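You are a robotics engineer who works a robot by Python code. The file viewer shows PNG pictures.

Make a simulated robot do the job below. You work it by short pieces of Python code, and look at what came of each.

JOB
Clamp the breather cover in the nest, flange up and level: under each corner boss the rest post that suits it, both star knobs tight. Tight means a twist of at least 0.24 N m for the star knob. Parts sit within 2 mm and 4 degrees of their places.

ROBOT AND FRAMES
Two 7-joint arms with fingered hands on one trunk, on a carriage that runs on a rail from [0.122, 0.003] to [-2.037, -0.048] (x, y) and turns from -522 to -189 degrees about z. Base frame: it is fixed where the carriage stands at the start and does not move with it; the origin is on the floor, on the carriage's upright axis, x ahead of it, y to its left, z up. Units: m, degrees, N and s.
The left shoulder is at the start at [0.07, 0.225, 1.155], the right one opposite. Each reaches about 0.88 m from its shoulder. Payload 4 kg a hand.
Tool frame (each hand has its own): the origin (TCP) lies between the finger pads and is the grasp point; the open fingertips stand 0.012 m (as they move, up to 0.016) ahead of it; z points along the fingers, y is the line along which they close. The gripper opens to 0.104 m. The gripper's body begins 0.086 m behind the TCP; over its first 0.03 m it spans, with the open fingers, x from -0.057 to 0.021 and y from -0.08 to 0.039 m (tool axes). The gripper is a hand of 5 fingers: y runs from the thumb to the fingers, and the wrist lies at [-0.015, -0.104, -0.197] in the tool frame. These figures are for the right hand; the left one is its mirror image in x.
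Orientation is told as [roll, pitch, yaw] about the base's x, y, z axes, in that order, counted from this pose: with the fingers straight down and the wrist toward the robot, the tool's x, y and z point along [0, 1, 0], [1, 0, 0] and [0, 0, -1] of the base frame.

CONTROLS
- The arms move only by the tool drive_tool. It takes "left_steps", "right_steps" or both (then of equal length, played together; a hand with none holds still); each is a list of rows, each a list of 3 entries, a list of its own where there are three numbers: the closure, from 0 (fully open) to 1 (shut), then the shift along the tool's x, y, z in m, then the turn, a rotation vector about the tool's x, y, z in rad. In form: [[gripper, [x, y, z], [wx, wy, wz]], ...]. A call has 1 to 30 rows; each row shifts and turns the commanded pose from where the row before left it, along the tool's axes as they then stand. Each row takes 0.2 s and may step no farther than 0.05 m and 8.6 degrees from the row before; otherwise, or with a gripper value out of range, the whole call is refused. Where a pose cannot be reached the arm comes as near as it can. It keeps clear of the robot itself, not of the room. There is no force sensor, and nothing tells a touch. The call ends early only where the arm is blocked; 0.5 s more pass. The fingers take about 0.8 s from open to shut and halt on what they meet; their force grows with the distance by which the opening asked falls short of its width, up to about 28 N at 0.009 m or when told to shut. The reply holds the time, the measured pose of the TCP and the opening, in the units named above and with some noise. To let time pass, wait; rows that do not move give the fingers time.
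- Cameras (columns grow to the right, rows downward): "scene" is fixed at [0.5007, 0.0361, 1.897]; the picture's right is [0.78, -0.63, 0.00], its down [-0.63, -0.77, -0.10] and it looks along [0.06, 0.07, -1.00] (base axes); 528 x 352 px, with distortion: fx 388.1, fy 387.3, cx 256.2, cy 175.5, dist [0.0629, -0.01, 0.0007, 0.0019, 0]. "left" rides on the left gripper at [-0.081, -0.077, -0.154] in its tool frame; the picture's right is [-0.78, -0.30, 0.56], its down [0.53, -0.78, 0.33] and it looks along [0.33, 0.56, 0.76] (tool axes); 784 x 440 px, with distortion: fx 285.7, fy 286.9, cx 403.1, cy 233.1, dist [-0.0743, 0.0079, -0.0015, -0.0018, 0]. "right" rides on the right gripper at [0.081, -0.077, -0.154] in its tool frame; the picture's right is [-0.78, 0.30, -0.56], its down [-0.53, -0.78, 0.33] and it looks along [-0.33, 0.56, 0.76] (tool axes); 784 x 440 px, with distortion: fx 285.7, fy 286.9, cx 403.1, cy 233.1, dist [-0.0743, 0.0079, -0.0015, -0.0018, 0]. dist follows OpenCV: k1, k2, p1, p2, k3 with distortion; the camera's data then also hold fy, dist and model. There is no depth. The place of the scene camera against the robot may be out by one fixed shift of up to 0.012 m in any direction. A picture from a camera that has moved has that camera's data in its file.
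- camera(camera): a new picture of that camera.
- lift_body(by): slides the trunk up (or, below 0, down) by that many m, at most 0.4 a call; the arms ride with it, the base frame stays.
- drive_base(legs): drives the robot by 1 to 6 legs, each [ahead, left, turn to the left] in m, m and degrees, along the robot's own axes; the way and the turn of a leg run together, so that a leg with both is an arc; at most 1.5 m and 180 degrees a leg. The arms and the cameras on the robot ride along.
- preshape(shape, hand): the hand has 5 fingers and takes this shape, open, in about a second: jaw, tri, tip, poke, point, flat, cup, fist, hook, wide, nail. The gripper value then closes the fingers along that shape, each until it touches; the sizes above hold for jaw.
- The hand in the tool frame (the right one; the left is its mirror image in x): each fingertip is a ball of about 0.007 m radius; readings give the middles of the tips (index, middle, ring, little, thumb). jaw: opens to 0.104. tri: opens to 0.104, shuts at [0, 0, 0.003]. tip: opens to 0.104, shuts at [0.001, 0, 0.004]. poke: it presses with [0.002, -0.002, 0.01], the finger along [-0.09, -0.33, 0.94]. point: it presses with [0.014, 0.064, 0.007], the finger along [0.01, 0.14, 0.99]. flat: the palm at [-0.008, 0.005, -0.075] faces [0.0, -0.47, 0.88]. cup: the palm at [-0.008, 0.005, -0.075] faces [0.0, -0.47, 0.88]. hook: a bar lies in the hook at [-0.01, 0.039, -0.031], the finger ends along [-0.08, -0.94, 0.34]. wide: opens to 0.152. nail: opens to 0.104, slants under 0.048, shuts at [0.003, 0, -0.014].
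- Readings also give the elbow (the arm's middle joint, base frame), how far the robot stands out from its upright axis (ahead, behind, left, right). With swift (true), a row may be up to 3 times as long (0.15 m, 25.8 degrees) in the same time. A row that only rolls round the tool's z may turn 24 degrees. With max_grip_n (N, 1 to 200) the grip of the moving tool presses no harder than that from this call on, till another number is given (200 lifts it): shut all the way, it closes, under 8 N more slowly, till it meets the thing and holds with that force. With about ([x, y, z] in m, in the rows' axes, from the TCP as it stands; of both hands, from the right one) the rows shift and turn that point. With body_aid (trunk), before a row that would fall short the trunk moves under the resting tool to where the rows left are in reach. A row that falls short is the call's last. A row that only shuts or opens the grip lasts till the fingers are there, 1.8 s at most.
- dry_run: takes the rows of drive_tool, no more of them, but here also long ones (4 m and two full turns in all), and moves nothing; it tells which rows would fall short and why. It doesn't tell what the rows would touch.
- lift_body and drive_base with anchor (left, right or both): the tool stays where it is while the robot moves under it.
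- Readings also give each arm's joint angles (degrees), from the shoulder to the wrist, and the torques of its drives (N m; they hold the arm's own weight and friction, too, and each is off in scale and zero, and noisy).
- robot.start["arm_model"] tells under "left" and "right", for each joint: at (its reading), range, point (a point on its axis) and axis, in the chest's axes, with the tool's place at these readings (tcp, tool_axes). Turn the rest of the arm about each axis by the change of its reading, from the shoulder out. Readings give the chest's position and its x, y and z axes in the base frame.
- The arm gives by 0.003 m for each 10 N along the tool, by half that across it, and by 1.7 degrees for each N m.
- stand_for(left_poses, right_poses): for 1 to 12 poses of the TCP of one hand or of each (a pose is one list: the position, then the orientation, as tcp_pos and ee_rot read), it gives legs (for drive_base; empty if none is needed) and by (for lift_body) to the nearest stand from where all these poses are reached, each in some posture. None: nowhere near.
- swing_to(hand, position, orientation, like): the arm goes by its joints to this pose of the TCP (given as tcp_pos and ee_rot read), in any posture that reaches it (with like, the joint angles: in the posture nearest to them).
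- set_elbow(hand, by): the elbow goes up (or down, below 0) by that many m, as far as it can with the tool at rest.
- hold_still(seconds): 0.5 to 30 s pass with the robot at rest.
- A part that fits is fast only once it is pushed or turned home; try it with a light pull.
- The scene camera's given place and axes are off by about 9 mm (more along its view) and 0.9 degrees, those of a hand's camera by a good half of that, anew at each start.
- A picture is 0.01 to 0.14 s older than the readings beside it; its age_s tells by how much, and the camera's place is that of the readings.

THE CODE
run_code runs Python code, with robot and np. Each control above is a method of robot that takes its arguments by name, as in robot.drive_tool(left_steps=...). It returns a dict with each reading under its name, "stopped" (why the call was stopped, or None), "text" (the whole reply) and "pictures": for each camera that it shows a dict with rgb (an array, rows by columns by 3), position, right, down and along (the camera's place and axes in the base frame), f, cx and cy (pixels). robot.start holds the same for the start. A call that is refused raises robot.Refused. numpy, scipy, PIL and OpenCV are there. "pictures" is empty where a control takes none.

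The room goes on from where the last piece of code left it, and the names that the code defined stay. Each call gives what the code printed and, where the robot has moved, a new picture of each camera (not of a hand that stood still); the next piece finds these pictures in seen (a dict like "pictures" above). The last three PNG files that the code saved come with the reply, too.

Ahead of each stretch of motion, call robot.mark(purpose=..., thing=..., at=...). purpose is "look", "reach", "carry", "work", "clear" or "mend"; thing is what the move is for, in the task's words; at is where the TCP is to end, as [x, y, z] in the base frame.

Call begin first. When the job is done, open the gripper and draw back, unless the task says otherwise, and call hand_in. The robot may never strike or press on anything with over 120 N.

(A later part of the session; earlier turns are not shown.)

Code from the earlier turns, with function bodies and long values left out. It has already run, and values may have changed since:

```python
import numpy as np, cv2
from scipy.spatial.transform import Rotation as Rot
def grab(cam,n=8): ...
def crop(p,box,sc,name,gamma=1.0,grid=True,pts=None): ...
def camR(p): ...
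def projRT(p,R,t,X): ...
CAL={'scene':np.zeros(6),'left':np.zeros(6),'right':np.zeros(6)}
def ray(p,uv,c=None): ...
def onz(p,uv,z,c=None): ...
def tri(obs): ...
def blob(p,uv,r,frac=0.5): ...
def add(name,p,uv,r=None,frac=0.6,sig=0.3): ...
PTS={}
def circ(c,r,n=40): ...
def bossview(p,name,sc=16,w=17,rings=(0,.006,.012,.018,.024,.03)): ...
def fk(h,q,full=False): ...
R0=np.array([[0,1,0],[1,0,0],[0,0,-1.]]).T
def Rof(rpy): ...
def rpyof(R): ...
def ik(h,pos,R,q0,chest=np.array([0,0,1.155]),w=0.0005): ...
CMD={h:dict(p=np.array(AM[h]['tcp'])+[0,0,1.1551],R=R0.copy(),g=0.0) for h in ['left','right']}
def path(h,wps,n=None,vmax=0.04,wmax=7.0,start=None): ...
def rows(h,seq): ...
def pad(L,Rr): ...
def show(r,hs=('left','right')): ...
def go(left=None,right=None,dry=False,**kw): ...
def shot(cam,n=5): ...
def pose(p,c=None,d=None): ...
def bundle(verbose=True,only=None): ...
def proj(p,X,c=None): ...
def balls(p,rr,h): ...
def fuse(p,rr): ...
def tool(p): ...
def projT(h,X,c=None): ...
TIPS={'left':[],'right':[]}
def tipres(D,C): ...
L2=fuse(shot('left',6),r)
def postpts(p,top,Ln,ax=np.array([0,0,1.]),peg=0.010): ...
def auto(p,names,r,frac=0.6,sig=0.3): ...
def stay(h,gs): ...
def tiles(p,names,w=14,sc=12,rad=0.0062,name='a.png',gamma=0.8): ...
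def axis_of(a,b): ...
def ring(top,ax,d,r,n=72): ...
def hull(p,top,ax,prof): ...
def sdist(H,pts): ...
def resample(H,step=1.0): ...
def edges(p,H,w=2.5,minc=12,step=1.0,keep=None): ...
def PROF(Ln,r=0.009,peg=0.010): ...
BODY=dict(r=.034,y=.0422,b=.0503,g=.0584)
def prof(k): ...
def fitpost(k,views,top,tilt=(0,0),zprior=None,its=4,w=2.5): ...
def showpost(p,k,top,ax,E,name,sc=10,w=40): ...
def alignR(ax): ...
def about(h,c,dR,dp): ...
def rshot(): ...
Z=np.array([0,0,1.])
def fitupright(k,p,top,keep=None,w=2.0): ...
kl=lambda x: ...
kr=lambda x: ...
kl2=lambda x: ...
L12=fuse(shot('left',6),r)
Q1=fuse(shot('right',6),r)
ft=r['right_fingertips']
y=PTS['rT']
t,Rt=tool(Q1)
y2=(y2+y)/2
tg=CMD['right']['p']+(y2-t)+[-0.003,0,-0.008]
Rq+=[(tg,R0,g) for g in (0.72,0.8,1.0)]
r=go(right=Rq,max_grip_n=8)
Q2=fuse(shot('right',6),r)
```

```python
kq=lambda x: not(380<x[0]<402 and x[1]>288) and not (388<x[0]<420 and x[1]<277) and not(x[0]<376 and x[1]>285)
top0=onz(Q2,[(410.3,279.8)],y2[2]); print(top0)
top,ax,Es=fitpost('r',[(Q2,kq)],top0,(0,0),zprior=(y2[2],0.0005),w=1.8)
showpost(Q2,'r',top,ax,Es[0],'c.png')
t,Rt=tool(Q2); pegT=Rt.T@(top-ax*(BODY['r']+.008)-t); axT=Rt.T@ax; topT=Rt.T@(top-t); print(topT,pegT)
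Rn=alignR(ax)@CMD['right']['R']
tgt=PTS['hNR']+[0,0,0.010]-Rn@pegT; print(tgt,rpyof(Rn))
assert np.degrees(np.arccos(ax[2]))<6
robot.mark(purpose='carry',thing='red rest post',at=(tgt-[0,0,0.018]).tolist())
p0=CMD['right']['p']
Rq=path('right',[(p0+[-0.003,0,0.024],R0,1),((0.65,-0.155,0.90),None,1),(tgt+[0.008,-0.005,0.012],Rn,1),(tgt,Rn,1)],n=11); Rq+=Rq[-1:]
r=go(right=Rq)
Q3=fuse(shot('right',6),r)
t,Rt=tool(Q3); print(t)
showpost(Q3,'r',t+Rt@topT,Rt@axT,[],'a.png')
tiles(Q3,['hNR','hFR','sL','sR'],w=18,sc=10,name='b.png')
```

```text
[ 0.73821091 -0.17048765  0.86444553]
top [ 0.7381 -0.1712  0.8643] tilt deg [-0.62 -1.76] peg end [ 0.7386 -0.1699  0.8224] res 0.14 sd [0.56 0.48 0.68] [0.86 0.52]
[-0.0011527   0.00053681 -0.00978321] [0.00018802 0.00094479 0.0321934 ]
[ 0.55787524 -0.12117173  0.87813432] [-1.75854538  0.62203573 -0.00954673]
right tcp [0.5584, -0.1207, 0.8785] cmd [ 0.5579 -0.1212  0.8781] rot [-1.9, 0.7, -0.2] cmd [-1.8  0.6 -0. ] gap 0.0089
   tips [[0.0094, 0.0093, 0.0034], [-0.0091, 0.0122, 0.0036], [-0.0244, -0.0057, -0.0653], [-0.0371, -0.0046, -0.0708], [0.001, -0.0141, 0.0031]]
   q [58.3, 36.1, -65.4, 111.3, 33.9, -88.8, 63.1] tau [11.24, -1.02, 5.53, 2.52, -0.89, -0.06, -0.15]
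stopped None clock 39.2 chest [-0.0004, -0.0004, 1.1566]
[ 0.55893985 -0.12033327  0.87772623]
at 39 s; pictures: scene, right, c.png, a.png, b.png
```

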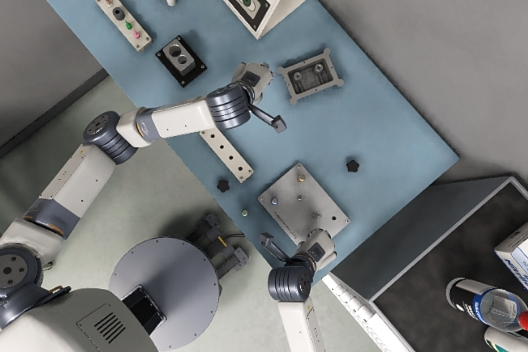

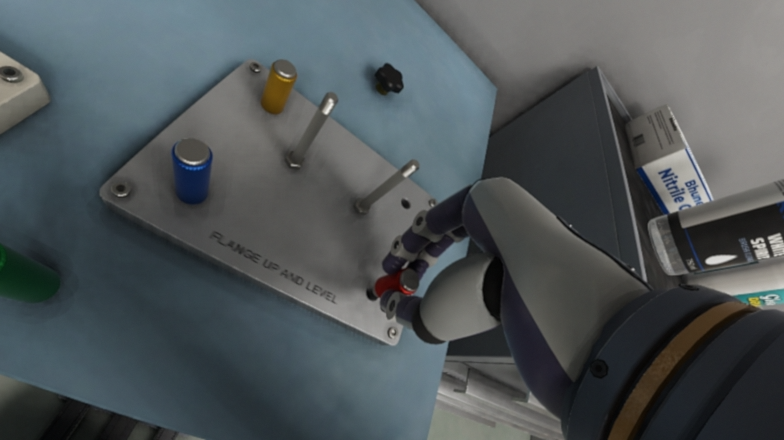

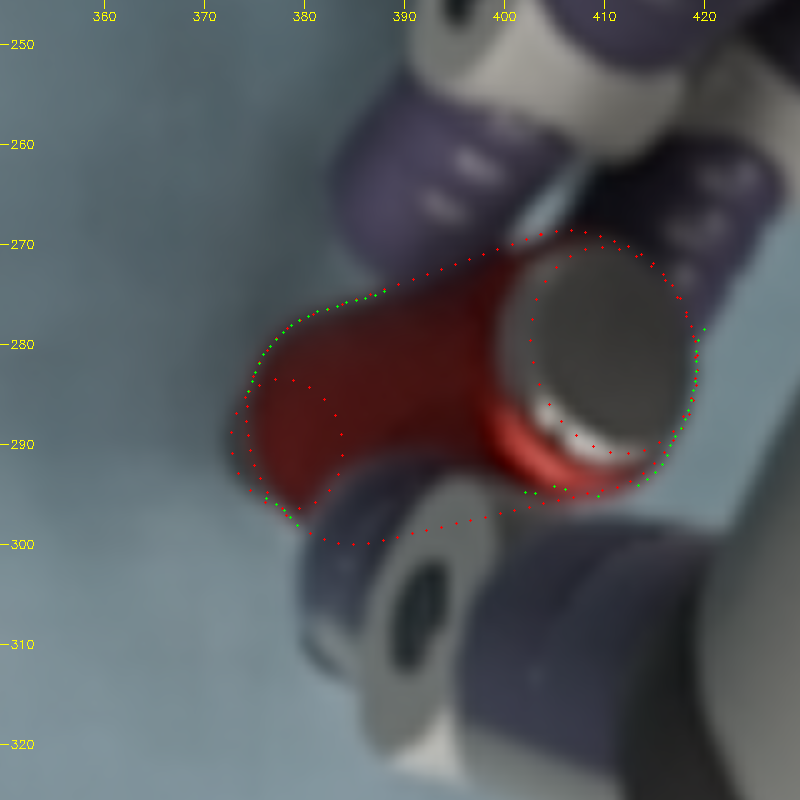

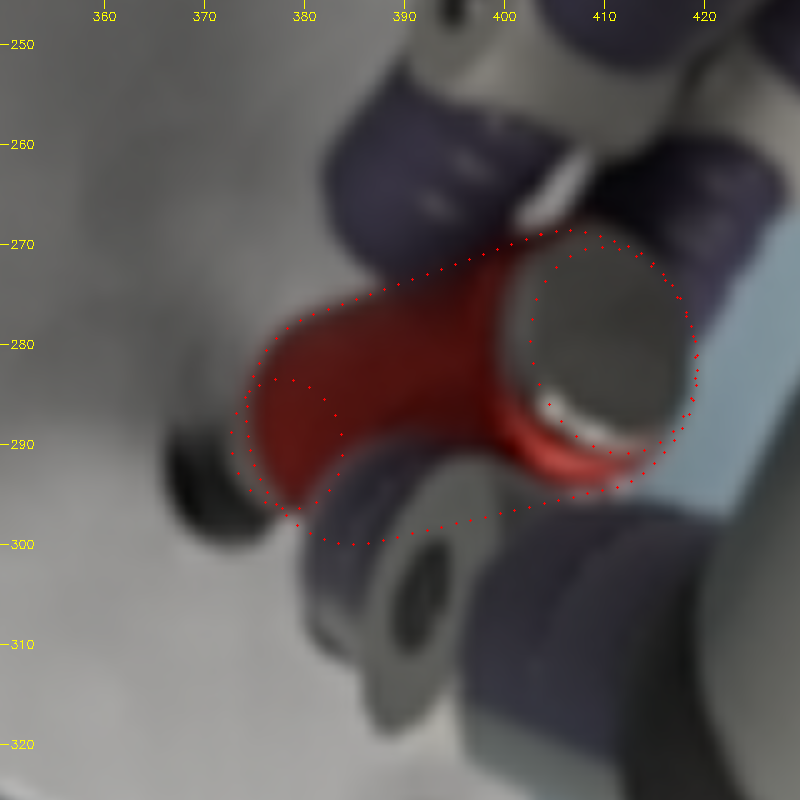

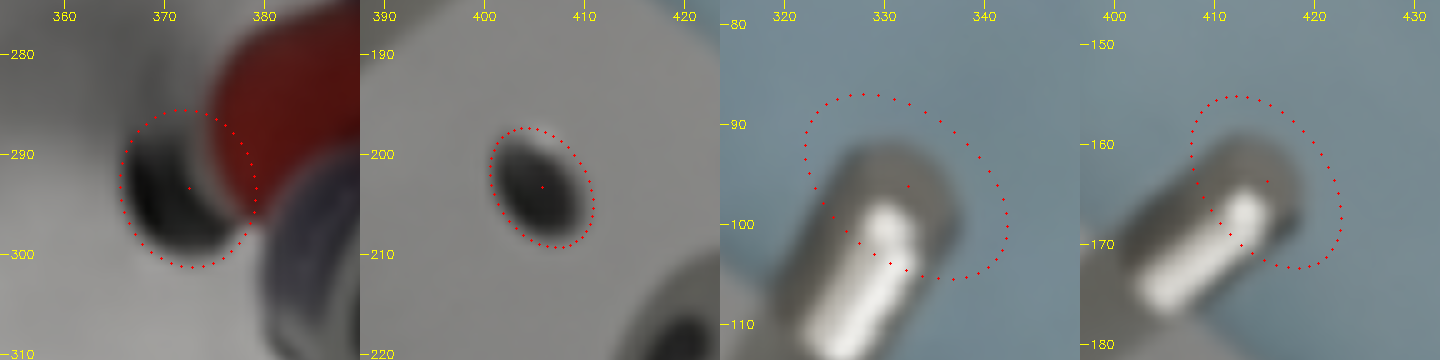

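```python
for n,u in dict(hNR=(372.3,293.1),hFR=(405.7,203.1)).items(): add(n,Q3,u,sig=.4)
for n,u in dict(sL=(332.4,95.5),sR=(415,163.3)).items(): add(n,Q3,u,sig=.6)
bundle(False)
t,Rt=tool(Q3)
kq=lambda x: not(379<x[0]<402 and x[1]>286) and not (388<x[0]<420 and x[1]<277) and not(x[0]<378 and x[1]>288)
top,ax,Es=fitpost('r',[(Q3,kq)],t+Rt@topT,(Rt@axT)[:2],zprior=((t+Rt@topT)[2],0.0005),w=1.8)
peg=top-ax*(BODY['r']+.008); dp=PTS['hNR']-peg; print(dp)
assert np.linalg.norm(dp[:2])<0.003 and ax[2]>np.cos(np.radians(4))
p1,R1_=about('right',peg,alignR(axis_of(*(ax[:2]*0.7))),np.r_[dp[:2],-0.003])
D=-dp[2]+0.008+0.001-0.003
Rq=[(p1+[0,0,-d*D],R1_,1) for d in (0,.25,.45,.62,.8,.94,1)]
r=go(right=Rq)
Q4=fuse(shot('right',6),r); print(tool(Q4)[0])
seat=PTS['hNR']+[0,0,BODY['r']]
showpost(Q4,'r',seat,Z,[],'a.png'); tiles(Q4,['hNR','hFR','sL','sR'],w=18,sc=10,name='b.png')
```

```text
cost 29.7 {'scene': ([-1.8, 7.2, -11.6], [-0.19, 0.39, -0.21]), 'left': ([0.3, 3.1, 4.3], [-0.03, -0.2, 0.03]), 'right': ([0.6, -1.3, -7.0], [-0.54, 0.1, -0.01])}
top [ 0.5583 -0.1206  0.8876] tilt deg [-3.02  1.37] peg end [ 0.5605 -0.1216  0.8457] res 0.11 sd [0.43 0.51 0.69] [0.58 0.5 ]
[-0.00196025 -0.00033672 -0.00982186]
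right tcp [0.5579, -0.1229, 0.8596] cmd [ 0.5571 -0.1221  0.8594] rot [-1.2, 2.6, -0.1] cmd [-0.8  2.7  0. ] gap 0.0106
   tips [[0.0094, 0.0093, 0.0034], [-0.0083, 0.0119, 0.0038], [-0.0244, -0.0057, -0.0653], [-0.0371, -0.0046, -0.0708], [0.0006, -0.0134, 0.0026]]
   q [56.7, 36.3, -65.3, 109.6, 34.6, -86.8, 62.5] tau [10.45, 0.3, 5.43, 3.28, -0.95, 0.09, -0.06]
stopped None clock 40.8 chest [-0.0003, -0.0004, 1.1566]
[ 0.55850755 -0.122687    0.85972717]
at 41 s; pictures: scene, right, a.png, b.png
```

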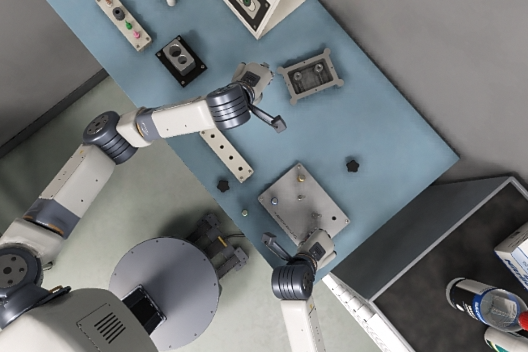

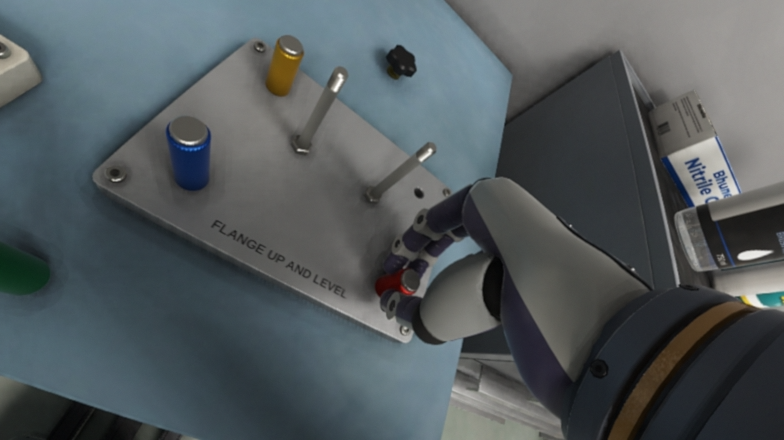

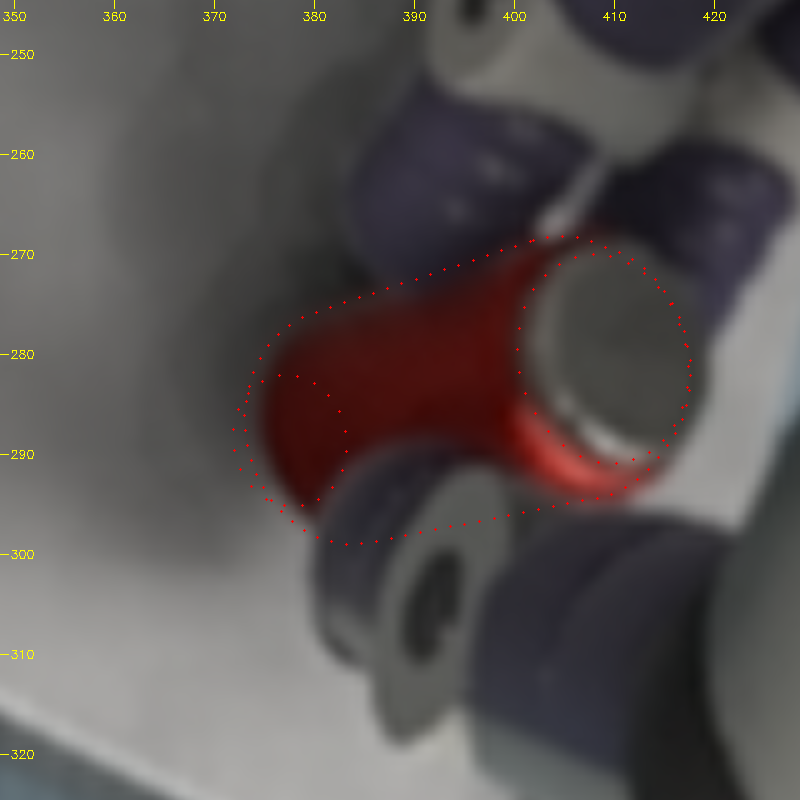

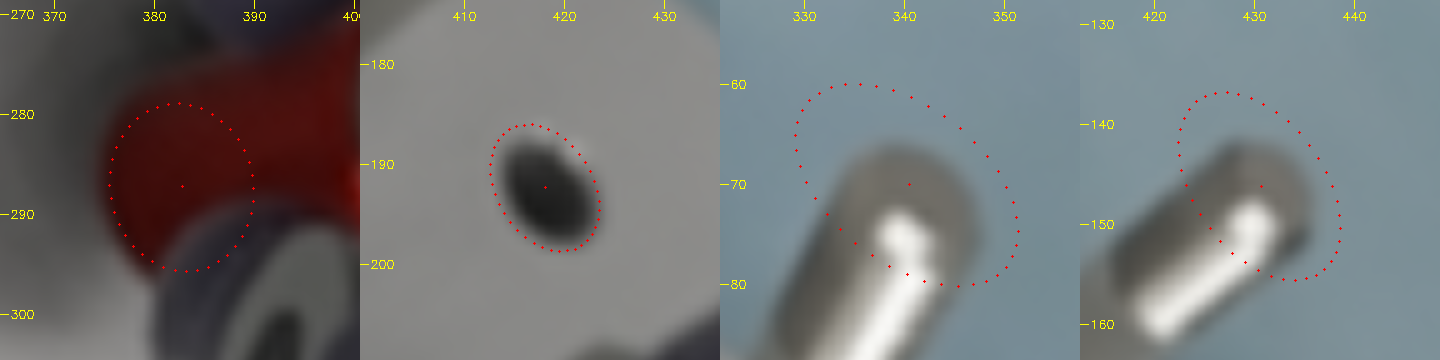

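```python
y=PTS['gT']; RG=Rof([0,0,20]); print(y, ik('right',y,RG,r['right_joint angles']))
robot.mark(purpose='clear',thing='red rest post',at=[0.55,-0.115,0.90])
p0=CMD['right']['p']; Rc=CMD['right']['R']
Rq=stay('right',[0.8,0.64])+path('right',[(p0+[0,0,0.03],Rc,0.6),((0.52,-0.07,0.93),Rof([0,0,6]),0.6),((0.478,0.025,0.935),Rof([0,0,18]),0.62),(y+[-0.002,-0.0007,0.03],RG,0.66)],n=12,start=dict(p=p0,R=Rc,g=0.64))
Rq+=Rq[-1:]
robot.mark(purpose='reach',thing='green rest post',at=[y[0],y[1],y[2]-0.009])
r=go(right=Rq)
Q5=fuse(shot('right',6),r); print(tool(Q5)[0])
crop(Q5,(320,215,470,355),7,'a.png',0.8,pts=np.vstack([resample(hull(Q5,y,Z,prof('g')),1.5)[0]]))
S5=shot('scene',6); crop(S5,(255,160,355,260),9,'b.png',0.8,pts=proj(S5,np.vstack([circ(PTS['hNR']+[0,0,.034],.0087),circ(PTS['hFL']+[0,0,.042],.0087)])))
```

```text
[0.47459759 0.04512431 0.88804542] (array([ 59.7897993 ,  17.88632886, -72.3412667 , 115.1579217 ,
        31.96546055, -92.29861982,  62.70995817]), np.float64(2.803115306608783e-07), np.float64(0.0005022314181235015))
right tcp [0.4741, 0.0425, 0.9178] cmd [0.4726 0.0444 0.918 ] rot [0.1, -0.2, 20.1] cmd [ 0.  0. 20.] gap 0.0347
   tips [[0.0089, 0.0257, 0.0042], [-0.0079, 0.0247, 0.0038], [-0.0258, -0.0067, -0.0552], [-0.0358, -0.0074, -0.0619], [0.0004, -0.0252, 0.0029]]
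   q [63.1, 17.8, -70.6, 116.8, 35.8, -95.0, 63.2] tau [10.28, -1.92, 5.47, 2.66, -0.91, 0.03, -0.1]
stopped None clock 45.1 chest [0.0009, -0.0003, 1.1537]
[0.47379457 0.04216057 0.9174721 ]
at 45 s; pictures: scene, right, a.png, b.png
```

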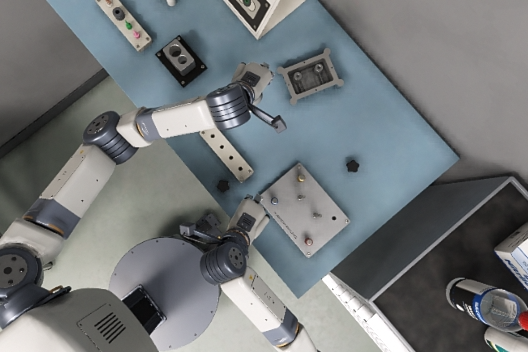

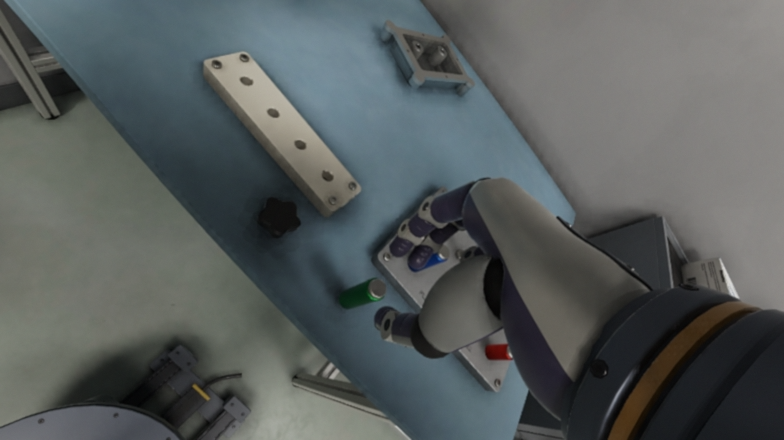

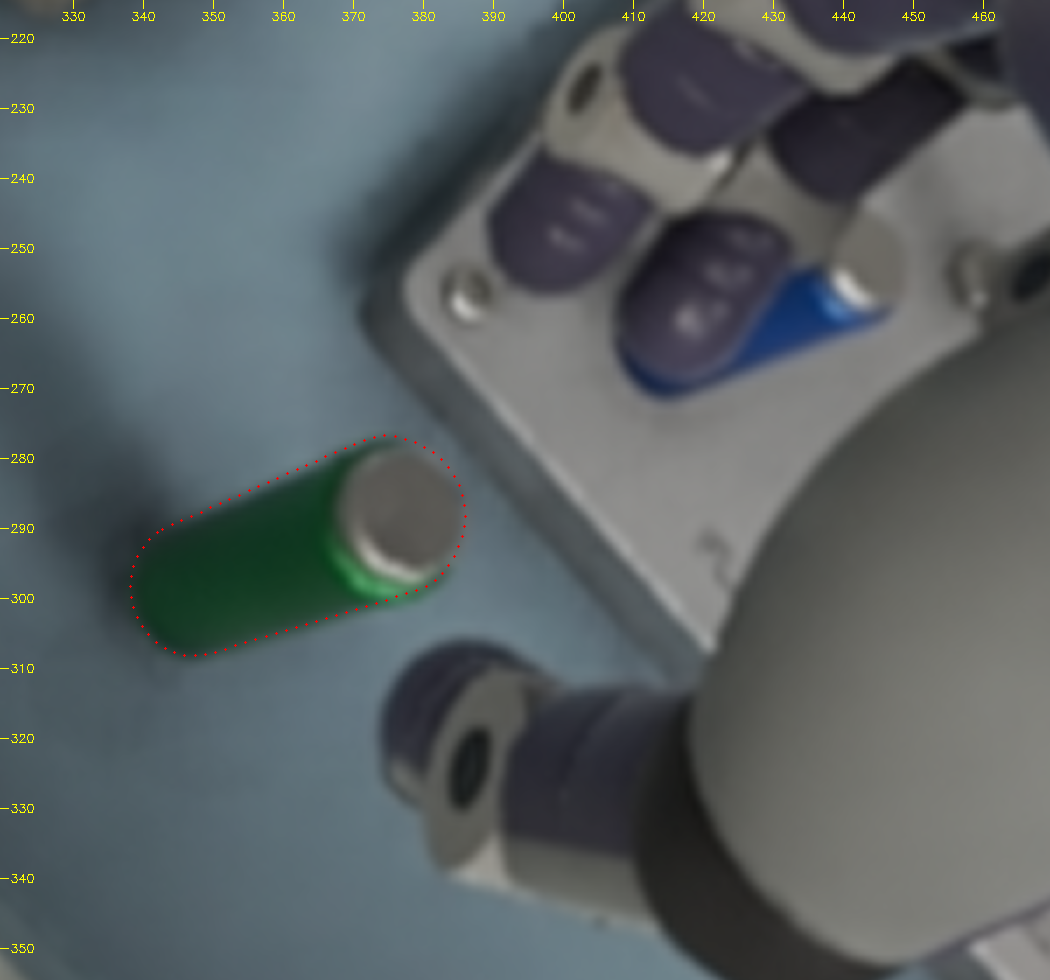

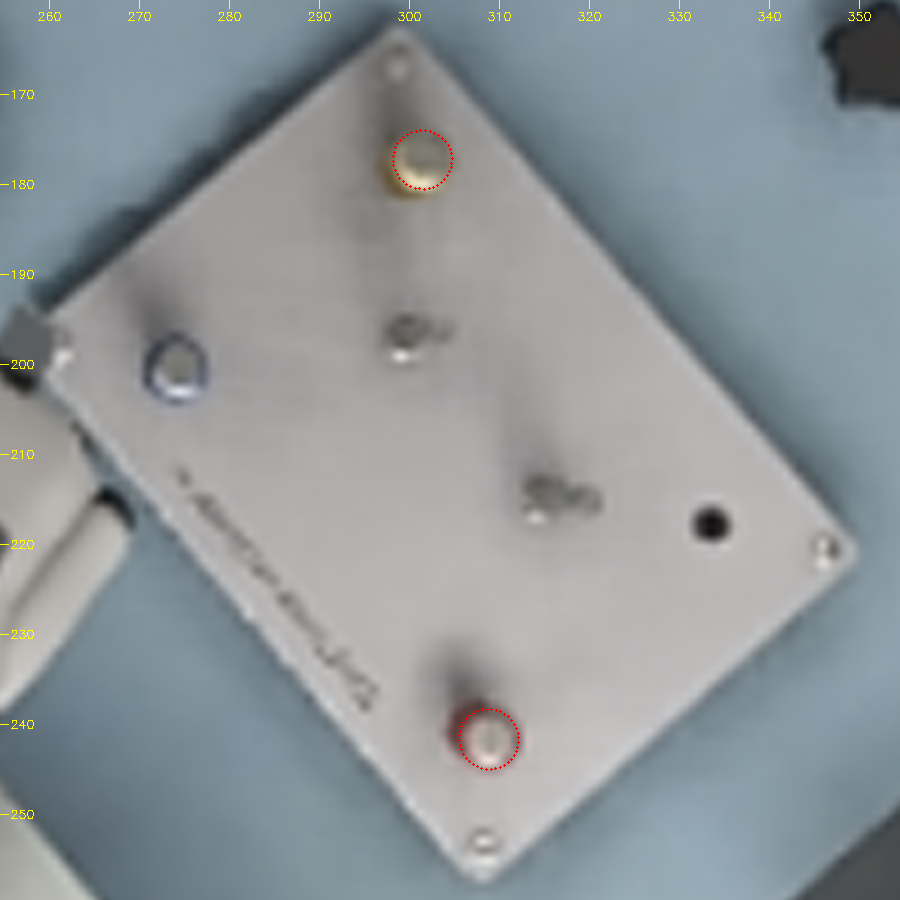

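```python
y2=fitupright('g',Q5,y); t,Rt=tool(Q5); print(y2,t,fk('right',r['right_joint angles'])[0]+[0,0,1.1551])
err=t-CMD['right']['p']
tg=y2-RG@[0,0.002,0]+[0,0,-0.010]-0.6*err; print(tg)
robot.mark(purpose='reach',thing='green rest post',at=tg.tolist())
Rq=path('right',[(tg,RG,0.68)],n=4); Rq+=[(tg,RG,g) for g in (0.72,0.8,1.0)]
r=go(right=Rq,max_grip_n=8)
Q6=fuse(shot('right',6),r); print(tool(Q6)[0])
crop(Q6,(340,225,460,335),9,'a.png',0.7,pts=np.vstack([resample(hull(Q6,y2,Z,prof('g')),1.5)[0]]))
```

```text
[0.47416544 0.0449115  0.88804542] [0.47379457 0.04216057 0.9174721 ] [0.47275669 0.04284644 0.91840293]
[0.47156787 0.04558571 0.87838941]
right tcp [0.4714, 0.0476, 0.8805] cmd [0.4716 0.0456 0.8784] rot [0.2, -0.2, 20.1] cmd [ 0.  0. 20.] gap 0.0095
   tips [[0.009, 0.0092, 0.0035], [-0.0094, 0.0149, 0.0037], [-0.0255, -0.0074, -0.0564], [-0.0348, -0.0079, -0.0626], [0.0003, -0.013, 0.0031]]
   q [60.3, 18.2, -74.4, 115.2, 31.6, -90.9, 64.2] tau [9.93, -2.55, 5.87, 2.5, -0.96, 0.08, -0.23]
stopped None clock 47.9 chest [0.001, -0.0002, 1.1534]
[0.47141219 0.04713338 0.88022912]
at 48 s; pictures: scene, right, a.png
```

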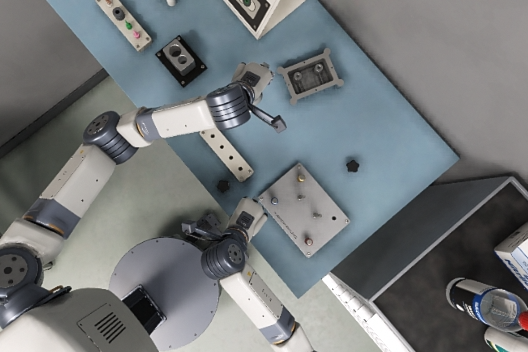

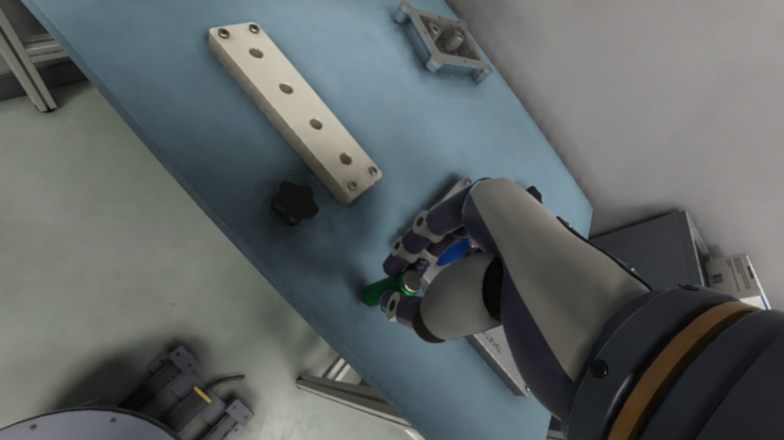

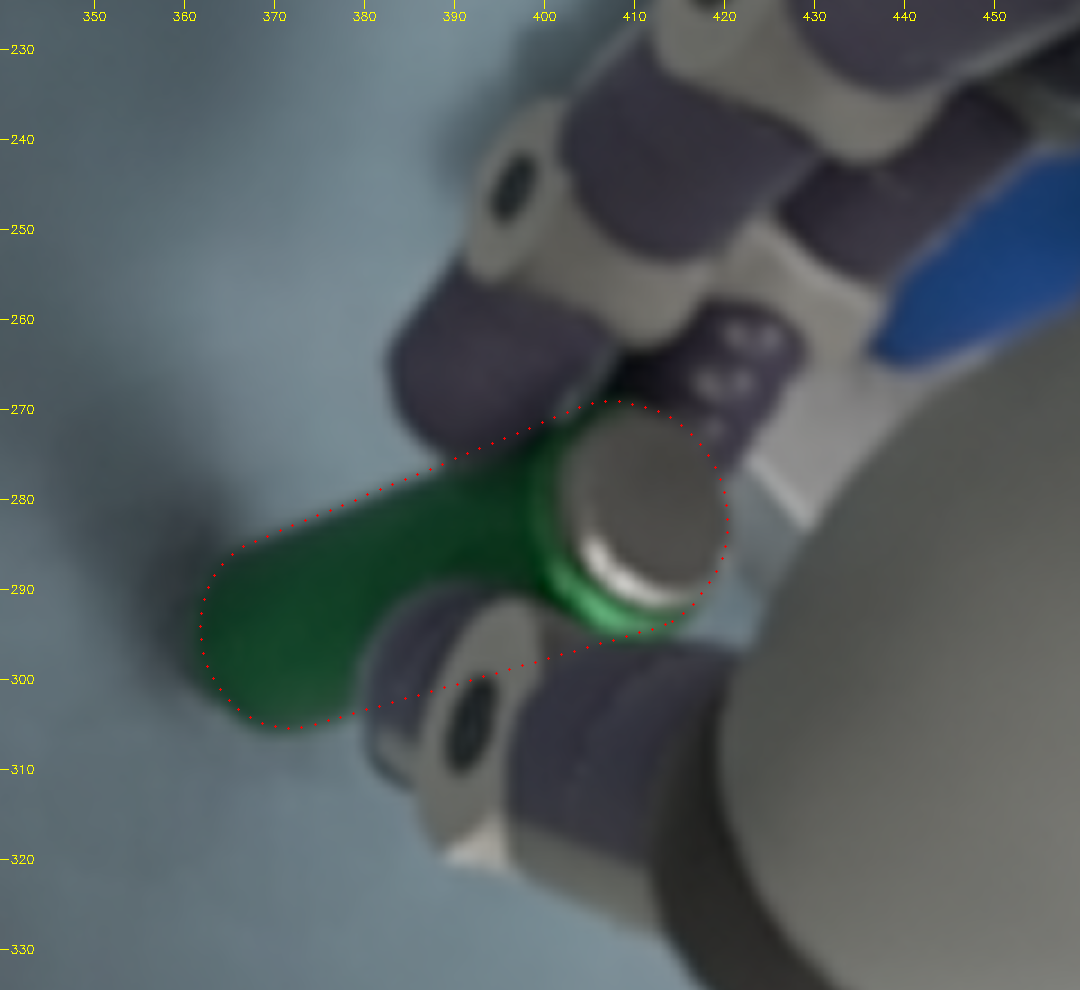

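```python
kq=lambda x: not(379<x[0]<403 and x[1]>288) and not (388<x[0]<420 and x[1]<278)
top,ax,Es=fitpost('g',[(Q6,kq)],y2,(0,0),zprior=(y2[2],0.0005),w=1.8)
t,Rt=tool(Q6); pegT=Rt.T@(top-ax*(BODY['g']+.008)-t); axT=Rt.T@ax; topT=Rt.T@(top-t); print(topT,pegT)
Rn=alignR(ax)@CMD['right']['R']
tgt=PTS['hFR']+[0,0,0.010]-Rn@pegT; print(tgt,rpyof(Rn))
assert np.degrees(np.arccos(ax[2]))<5
robot.mark(purpose='carry',thing='green rest post',at=(tgt-[0,0,0.018]).tolist())
p0=CMD['right']['p']
Rq=path('right',[(p0+[0.002,-0.003,0.035],RG,1),((0.515,-0.01,0.985),None,1),((0.62,-0.10,0.995),Rn,1),(tgt+[0,-0.002,0.05],Rn,1),(tgt,Rn,1)],n=16); Rq+=Rq[-1:]*2
r=go(right=Rq)
Q7=fuse(shot('right',6),r)
t,Rt=tool(Q7); print(t)
showpost(Q7,'g',t+Rt@topT,Rt@axT,[],'a.png')
tiles(Q7,['hFR','sL','sR'],w=18,sc=10,name='b.png')
```

```text
top [0.4768 0.0444 0.8858] tilt deg [ 2.68 -0.05] peg end [0.4737 0.0445 0.8194] res 0.23 sd [1.27 0.64 1.58] [0.67 0.36]
[-0.00437157  0.00419122 -0.00552724] [-0.00339855  0.00099782  0.06078879]
[ 0.64930953 -0.11666253  0.90650965] [-0.96773293 -2.50499032 20.02115867]
right tcp [0.6506, -0.1156, 0.9058] cmd [ 0.6493 -0.1167  0.9065] rot [-0.9, -2.3, 20.0] cmd [-1.  -2.5 20. ] gap 0.0092
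   tips [[0.008, 0.0078, 0.0031], [-0.0091, 0.0128, 0.0048], [-0.0259, -0.004, -0.0654], [-0.037, -0.0059, -0.0695], [0.0, -0.0142, 0.0033]]
   q [62.9, 33.0, -60.2, 92.5, 46.7, -70.5, 31.4] tau [13.81, -0.22, 6.29, 3.39, -0.56, 0.29, -0.07]
stopped None clock 51.6 chest [0.001, -0.001, 1.1543]
[ 0.65078417 -0.11644143  0.90577925]
at 52 s; pictures: scene, right, a.png, b.png
```

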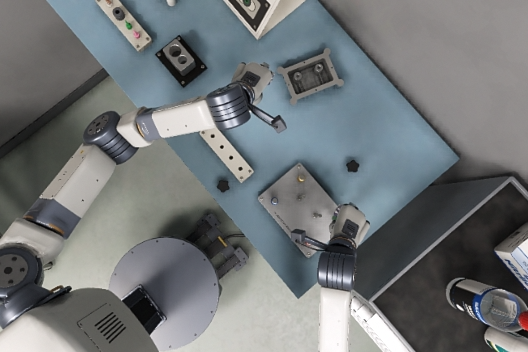

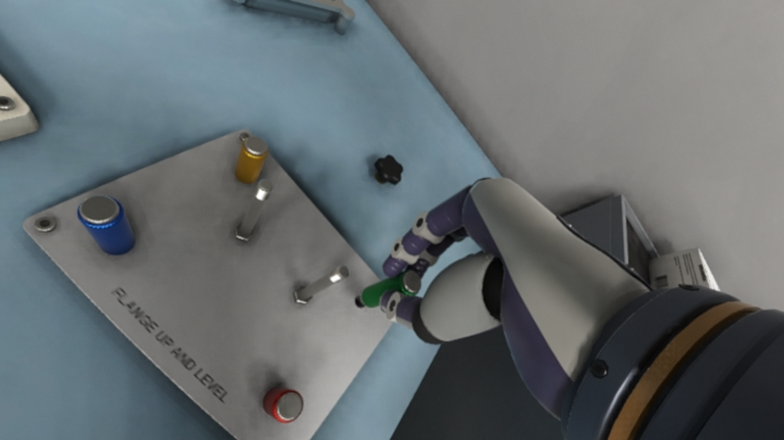

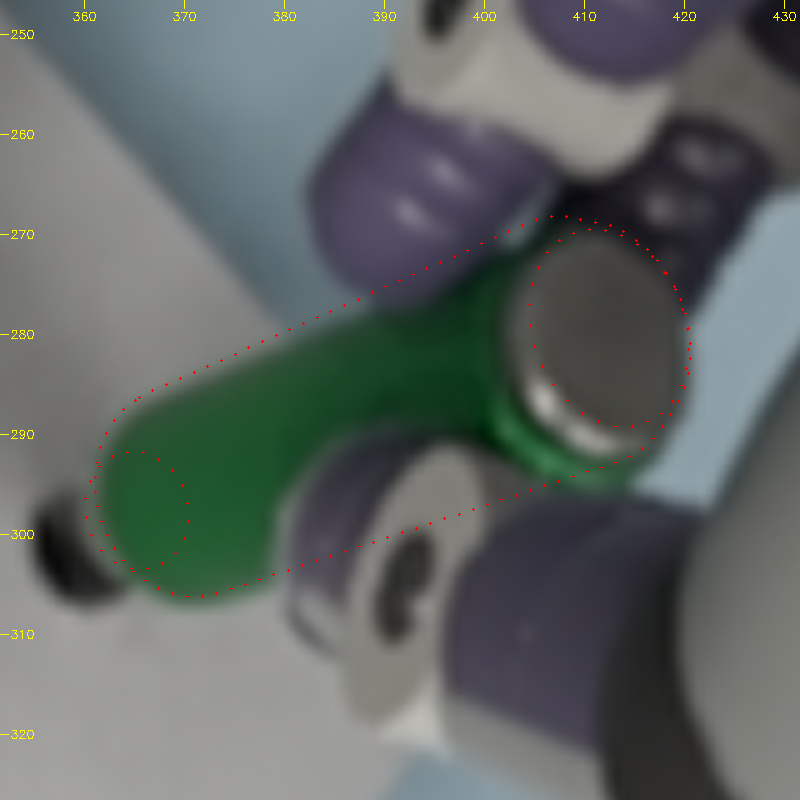

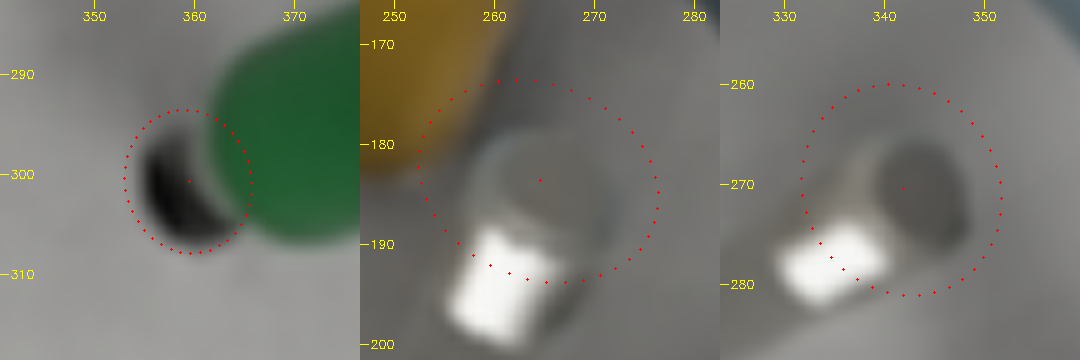

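```python
add('hFR',Q7,(360.2,300.9),sig=.4)
for n,u in dict(sL=(265.5,183.6),sR=(343.7,271)).items(): add(n,Q7,u,sig=.4)
bundle(False)
t6,Rt6=tool(Q6); topT=Rt6.T@(y2-t6); axT=Rt6.T@Z
t,Rt=tool(Q7); print(t,topT)
kq=lambda x: not(378<x[0]<403 and x[1]>288) and not (387<x[0]<420 and x[1]<280) and not (x[0]<366 and x[1]>297)
top,ax,Es=fitpost('g',[(Q7,kq)],t+Rt@topT,(Rt@axT)[:2],zprior=((t+Rt@topT)[2],0.0001),w=1.8)
peg=top-ax*(BODY['g']+.008); dp=PTS['hFR']-peg; print(dp)
showpost(Q7,'g',top,ax,Es[0],'a.png')
```

```text
cost 31.8 {'scene': ([-1.7, 7.4, -11.6], [-0.18, 0.39, -0.22]), 'left': ([0.3, 3.0, 4.2], [-0.05, -0.21, 0.03]), 'right': ([0.4, -1.3, -6.9], [-0.52, 0.12, -0.01])}
[ 0.65067131 -0.11604291  0.90550241] [-0.00301329  0.00185946 -0.007815  ]
top [ 0.653  -0.1187  0.9134] tilt deg [-1.12  0.37] peg end [ 0.6543 -0.1191  0.847 ] res 0.07 sd [0.24 0.11 0.13] [0.27 0.14]
[-4.57702024e-06 -5.15834017e-04 -1.10894982e-02]
at 52 s; pictures: a.png
```

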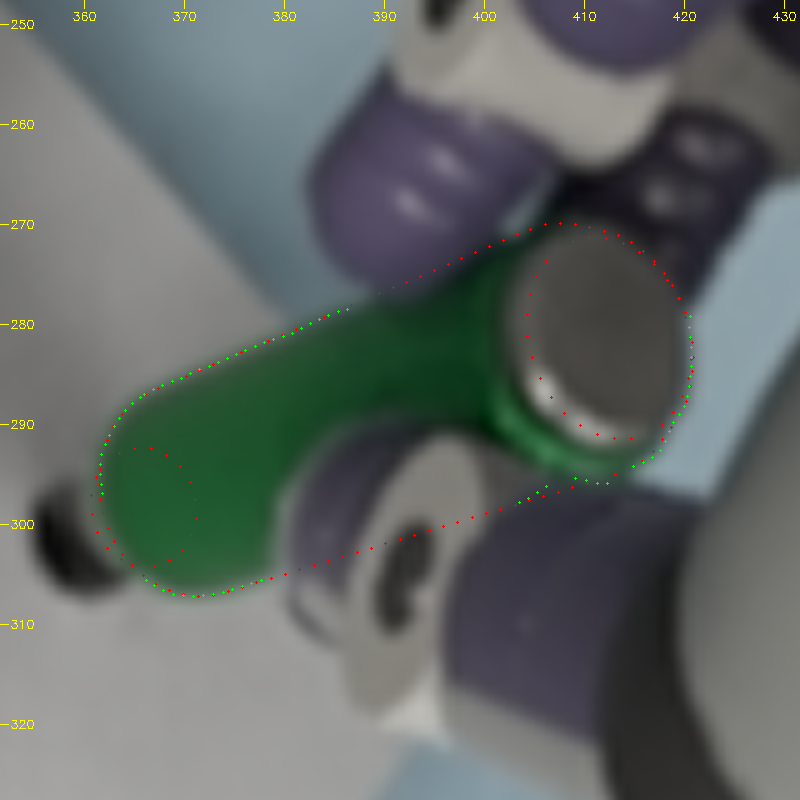

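```python
p1,R1_=about('right',peg,alignR(axis_of(*(ax[:2]*0.7))),np.r_[dp[:2],-0.003])
D=-dp[2]+0.008+0.001-0.003
Rq=[(p1+[0,0,-d*D],R1_,1) for d in (0,.25,.45,.62,.8,.94,1)]
r=go(right=Rq)
Q8=fuse(shot('right',6),r); print(tool(Q8)[0])
seat=PTS['hFR']+[0,0,BODY['g']]
showpost(Q8,'g',seat,Z,[],'a.png'); tiles(Q8,['hFR','sL','sR'],w=18,sc=10,name='b.png')
```

```text
right tcp [0.649, -0.1189, 0.8843] cmd [ 0.6501 -0.1174  0.8865] rot [-0.5, -2.1, 20.0] cmd [-0.5 -1.9 20. ] gap 0.0094
   tips [[0.008, 0.0078, 0.0031], [-0.0091, 0.0128, 0.0048], [-0.0259, -0.004, -0.0654], [-0.037, -0.0059, -0.0695], [0.0, -0.0142, 0.0033]]
   q [60.8, 33.3, -60.5, 91.8, 45.9, -68.3, 31.2] tau [13.07, -0.9, 5.73, 2.96, -0.51, 0.09, -0.15]
stopped None clock 53.3 chest [0.001, -0.001, 1.1543]
[ 0.64956824 -0.11931705  0.88444727]
at 53 s; pictures: scene, right, a.png, b.png
```

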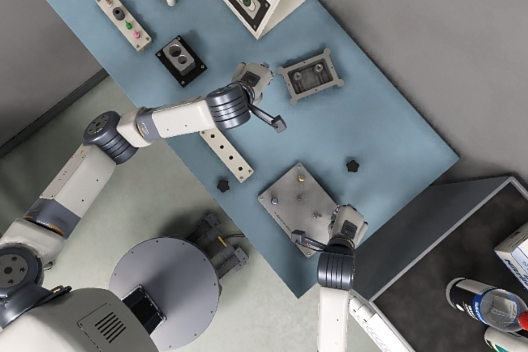

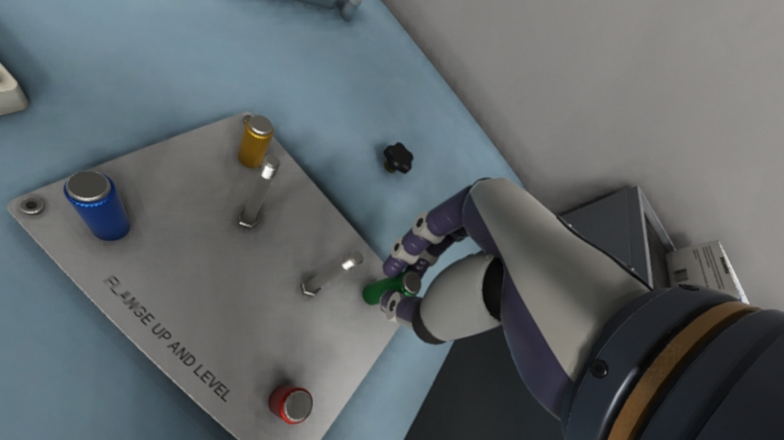

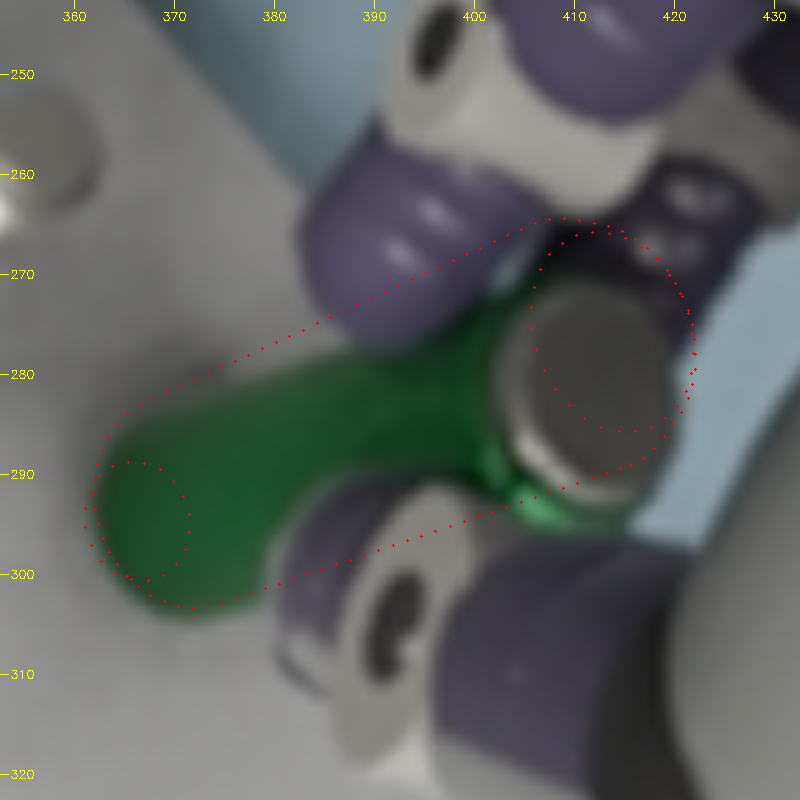

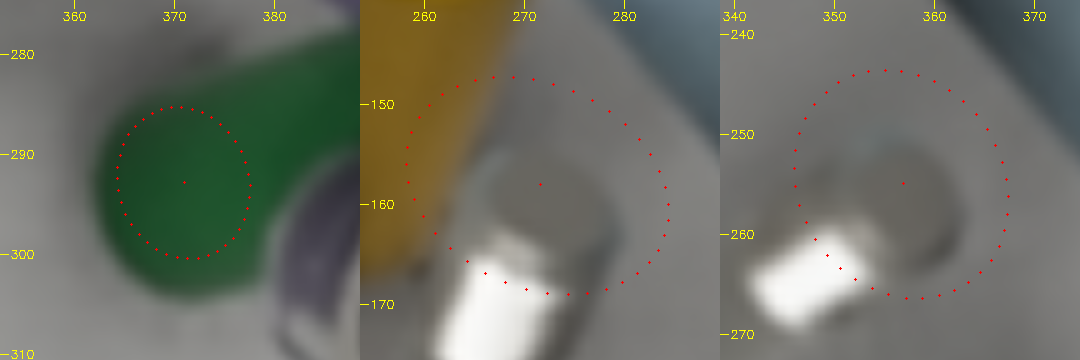

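```python
cc=np.mean([PTS[n] for n in ['cA','cB','cC','cD']],0); ex=(PTS['cA']-PTS['cC']); ey=PTS['cD']-PTS['cB']
yawc=(np.degrees(np.arctan2(ex[1],ex[0]))+np.degrees(np.arctan2(ey[1],ey[0]))-90)/2; print(cc,yawc,np.linalg.norm(ex),np.linalg.norm(ey))
nc=np.mean([PTS[n] for n in ['hFL','hFR','hNL','hNR']],0); e2=PTS['hFL']+PTS['hNL']-PTS['hFR']-PTS['hNR']; yawn=np.degrees(np.arctan2(e2[1],e2[0]))-90; print(nc,yawn)
def Rz(a): return Rot.from_euler('z',a,degrees=True).as_matrix()
def ikb(h,pos,R,q0,bx=0,head=0,cz=1.155):
    Rb=Rz(head); return ik(h,Rb.T@(np.array(pos)-[bx,0.0236*bx,0]),Rb.T@R,q0,np.array([0,0,cz]))
q0=r['left_joint angles']
for bx,head,cz in ((0.12,0,1.155),(0.12,0,1.10),(0.12,-10,1.155),(0.12,-20,1.155),(0.06,-20,1.155),(0,-30,1.155)):
    a=ikb('left',cc,Rof([0,0,yawc]),q0,bx,head,cz); b=ikb('left',nc+[0,0,.12],Rof([0,0,yawn]),a[0],bx,head,cz)
    print(bx,head,cz,a[0].round(0),round(a[1],4),'|',b[0].round(0),round(b[1],4))
print(robot.stand_for(left_poses=[[*cc,0,0,yawc],[*(cc+[0,0,.1]),0,0,yawc],[*(nc+[0,0,.12]),0,0,yawn],[*(nc+[0,0,.06]),0,0,yawn]])['text'])
print(r['stands out'],r['robot x, y, heading'])
# flange outline on the left picture
Rc_=Rz(yawc)
def rect(a,b,z=0,n=25):
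    t=np.linspace(-1,1,n); o=np.ones(n)
    return cc+np.c_[np.r_[a*o,-a*o,a*t,a*t],np.r_[b*t,b*t,b*o,-b*o],np.full(4*n,z)]@Rc_.T
crop(L12,(420,80,570,240),7,'a.png',0.8,pts=proj(L12,np.vstack([rect(.048,.071),rect(.037,.060),rect(.048,.071,-.006)])))
crop(L2,(395,0,565,150),7,'b.png',0.8,pts=proj(L2,np.vstack([rect(.048,.071),rect(.040,.063,-.030),rect(.048,.071,-.006)])))
```

```text
[0.85441109 0.22738691 0.85083997] 73.19065127488786 0.08507932985002048 0.13040158160626017
[ 0.60479728 -0.05010184  0.83593001] 1.3414681407054019
0.12 0 1.155 [ 67.   4. -44.  39.   4. -97.  91.] 0.0 | [  63.    7.  -65.  111.   29. -114.   76.] 0.0
0.12 0 1.1 [  70.    5.  -43.   43.    5. -103.   88.] 0.0 | [  76.    8.  -67.  110.   42. -114.   82.] 0.0
0.12 -10 1.155 [  58.   20.  -37.   58.    4. -106.   91.] 0.0 | [  69.   21.  -69.  119.   38. -114.   88.] 0.0
0.12 -20 1.155 [  48.   33.  -28.   71.    6. -111.   92.] 0.0 | [  72.   34.  -72.  127.   45. -114.   98.] 0.0
0.06 -20 1.155 [  60.   29.  -34.   48.    7. -100.   90.] 0.0 | [  60.   32.  -56.  118.   33. -114.   78.] 0.0
0 -30 1.155 [ 65.  37. -35.  31.  10. -90.  87.] 0.0 | [  53.   44.  -43.  116.   33. -111.   72.] 0.0
legs: [[0.1228, 0.0029, 0.0], [0.0, 0.0, -30.0]]
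by: 0.0
[0.742, 2.26, 0.448, 0.477] [0.0014, -0.0016, 0.0]
at 53 s; pictures: scene, a.png, b.png
```

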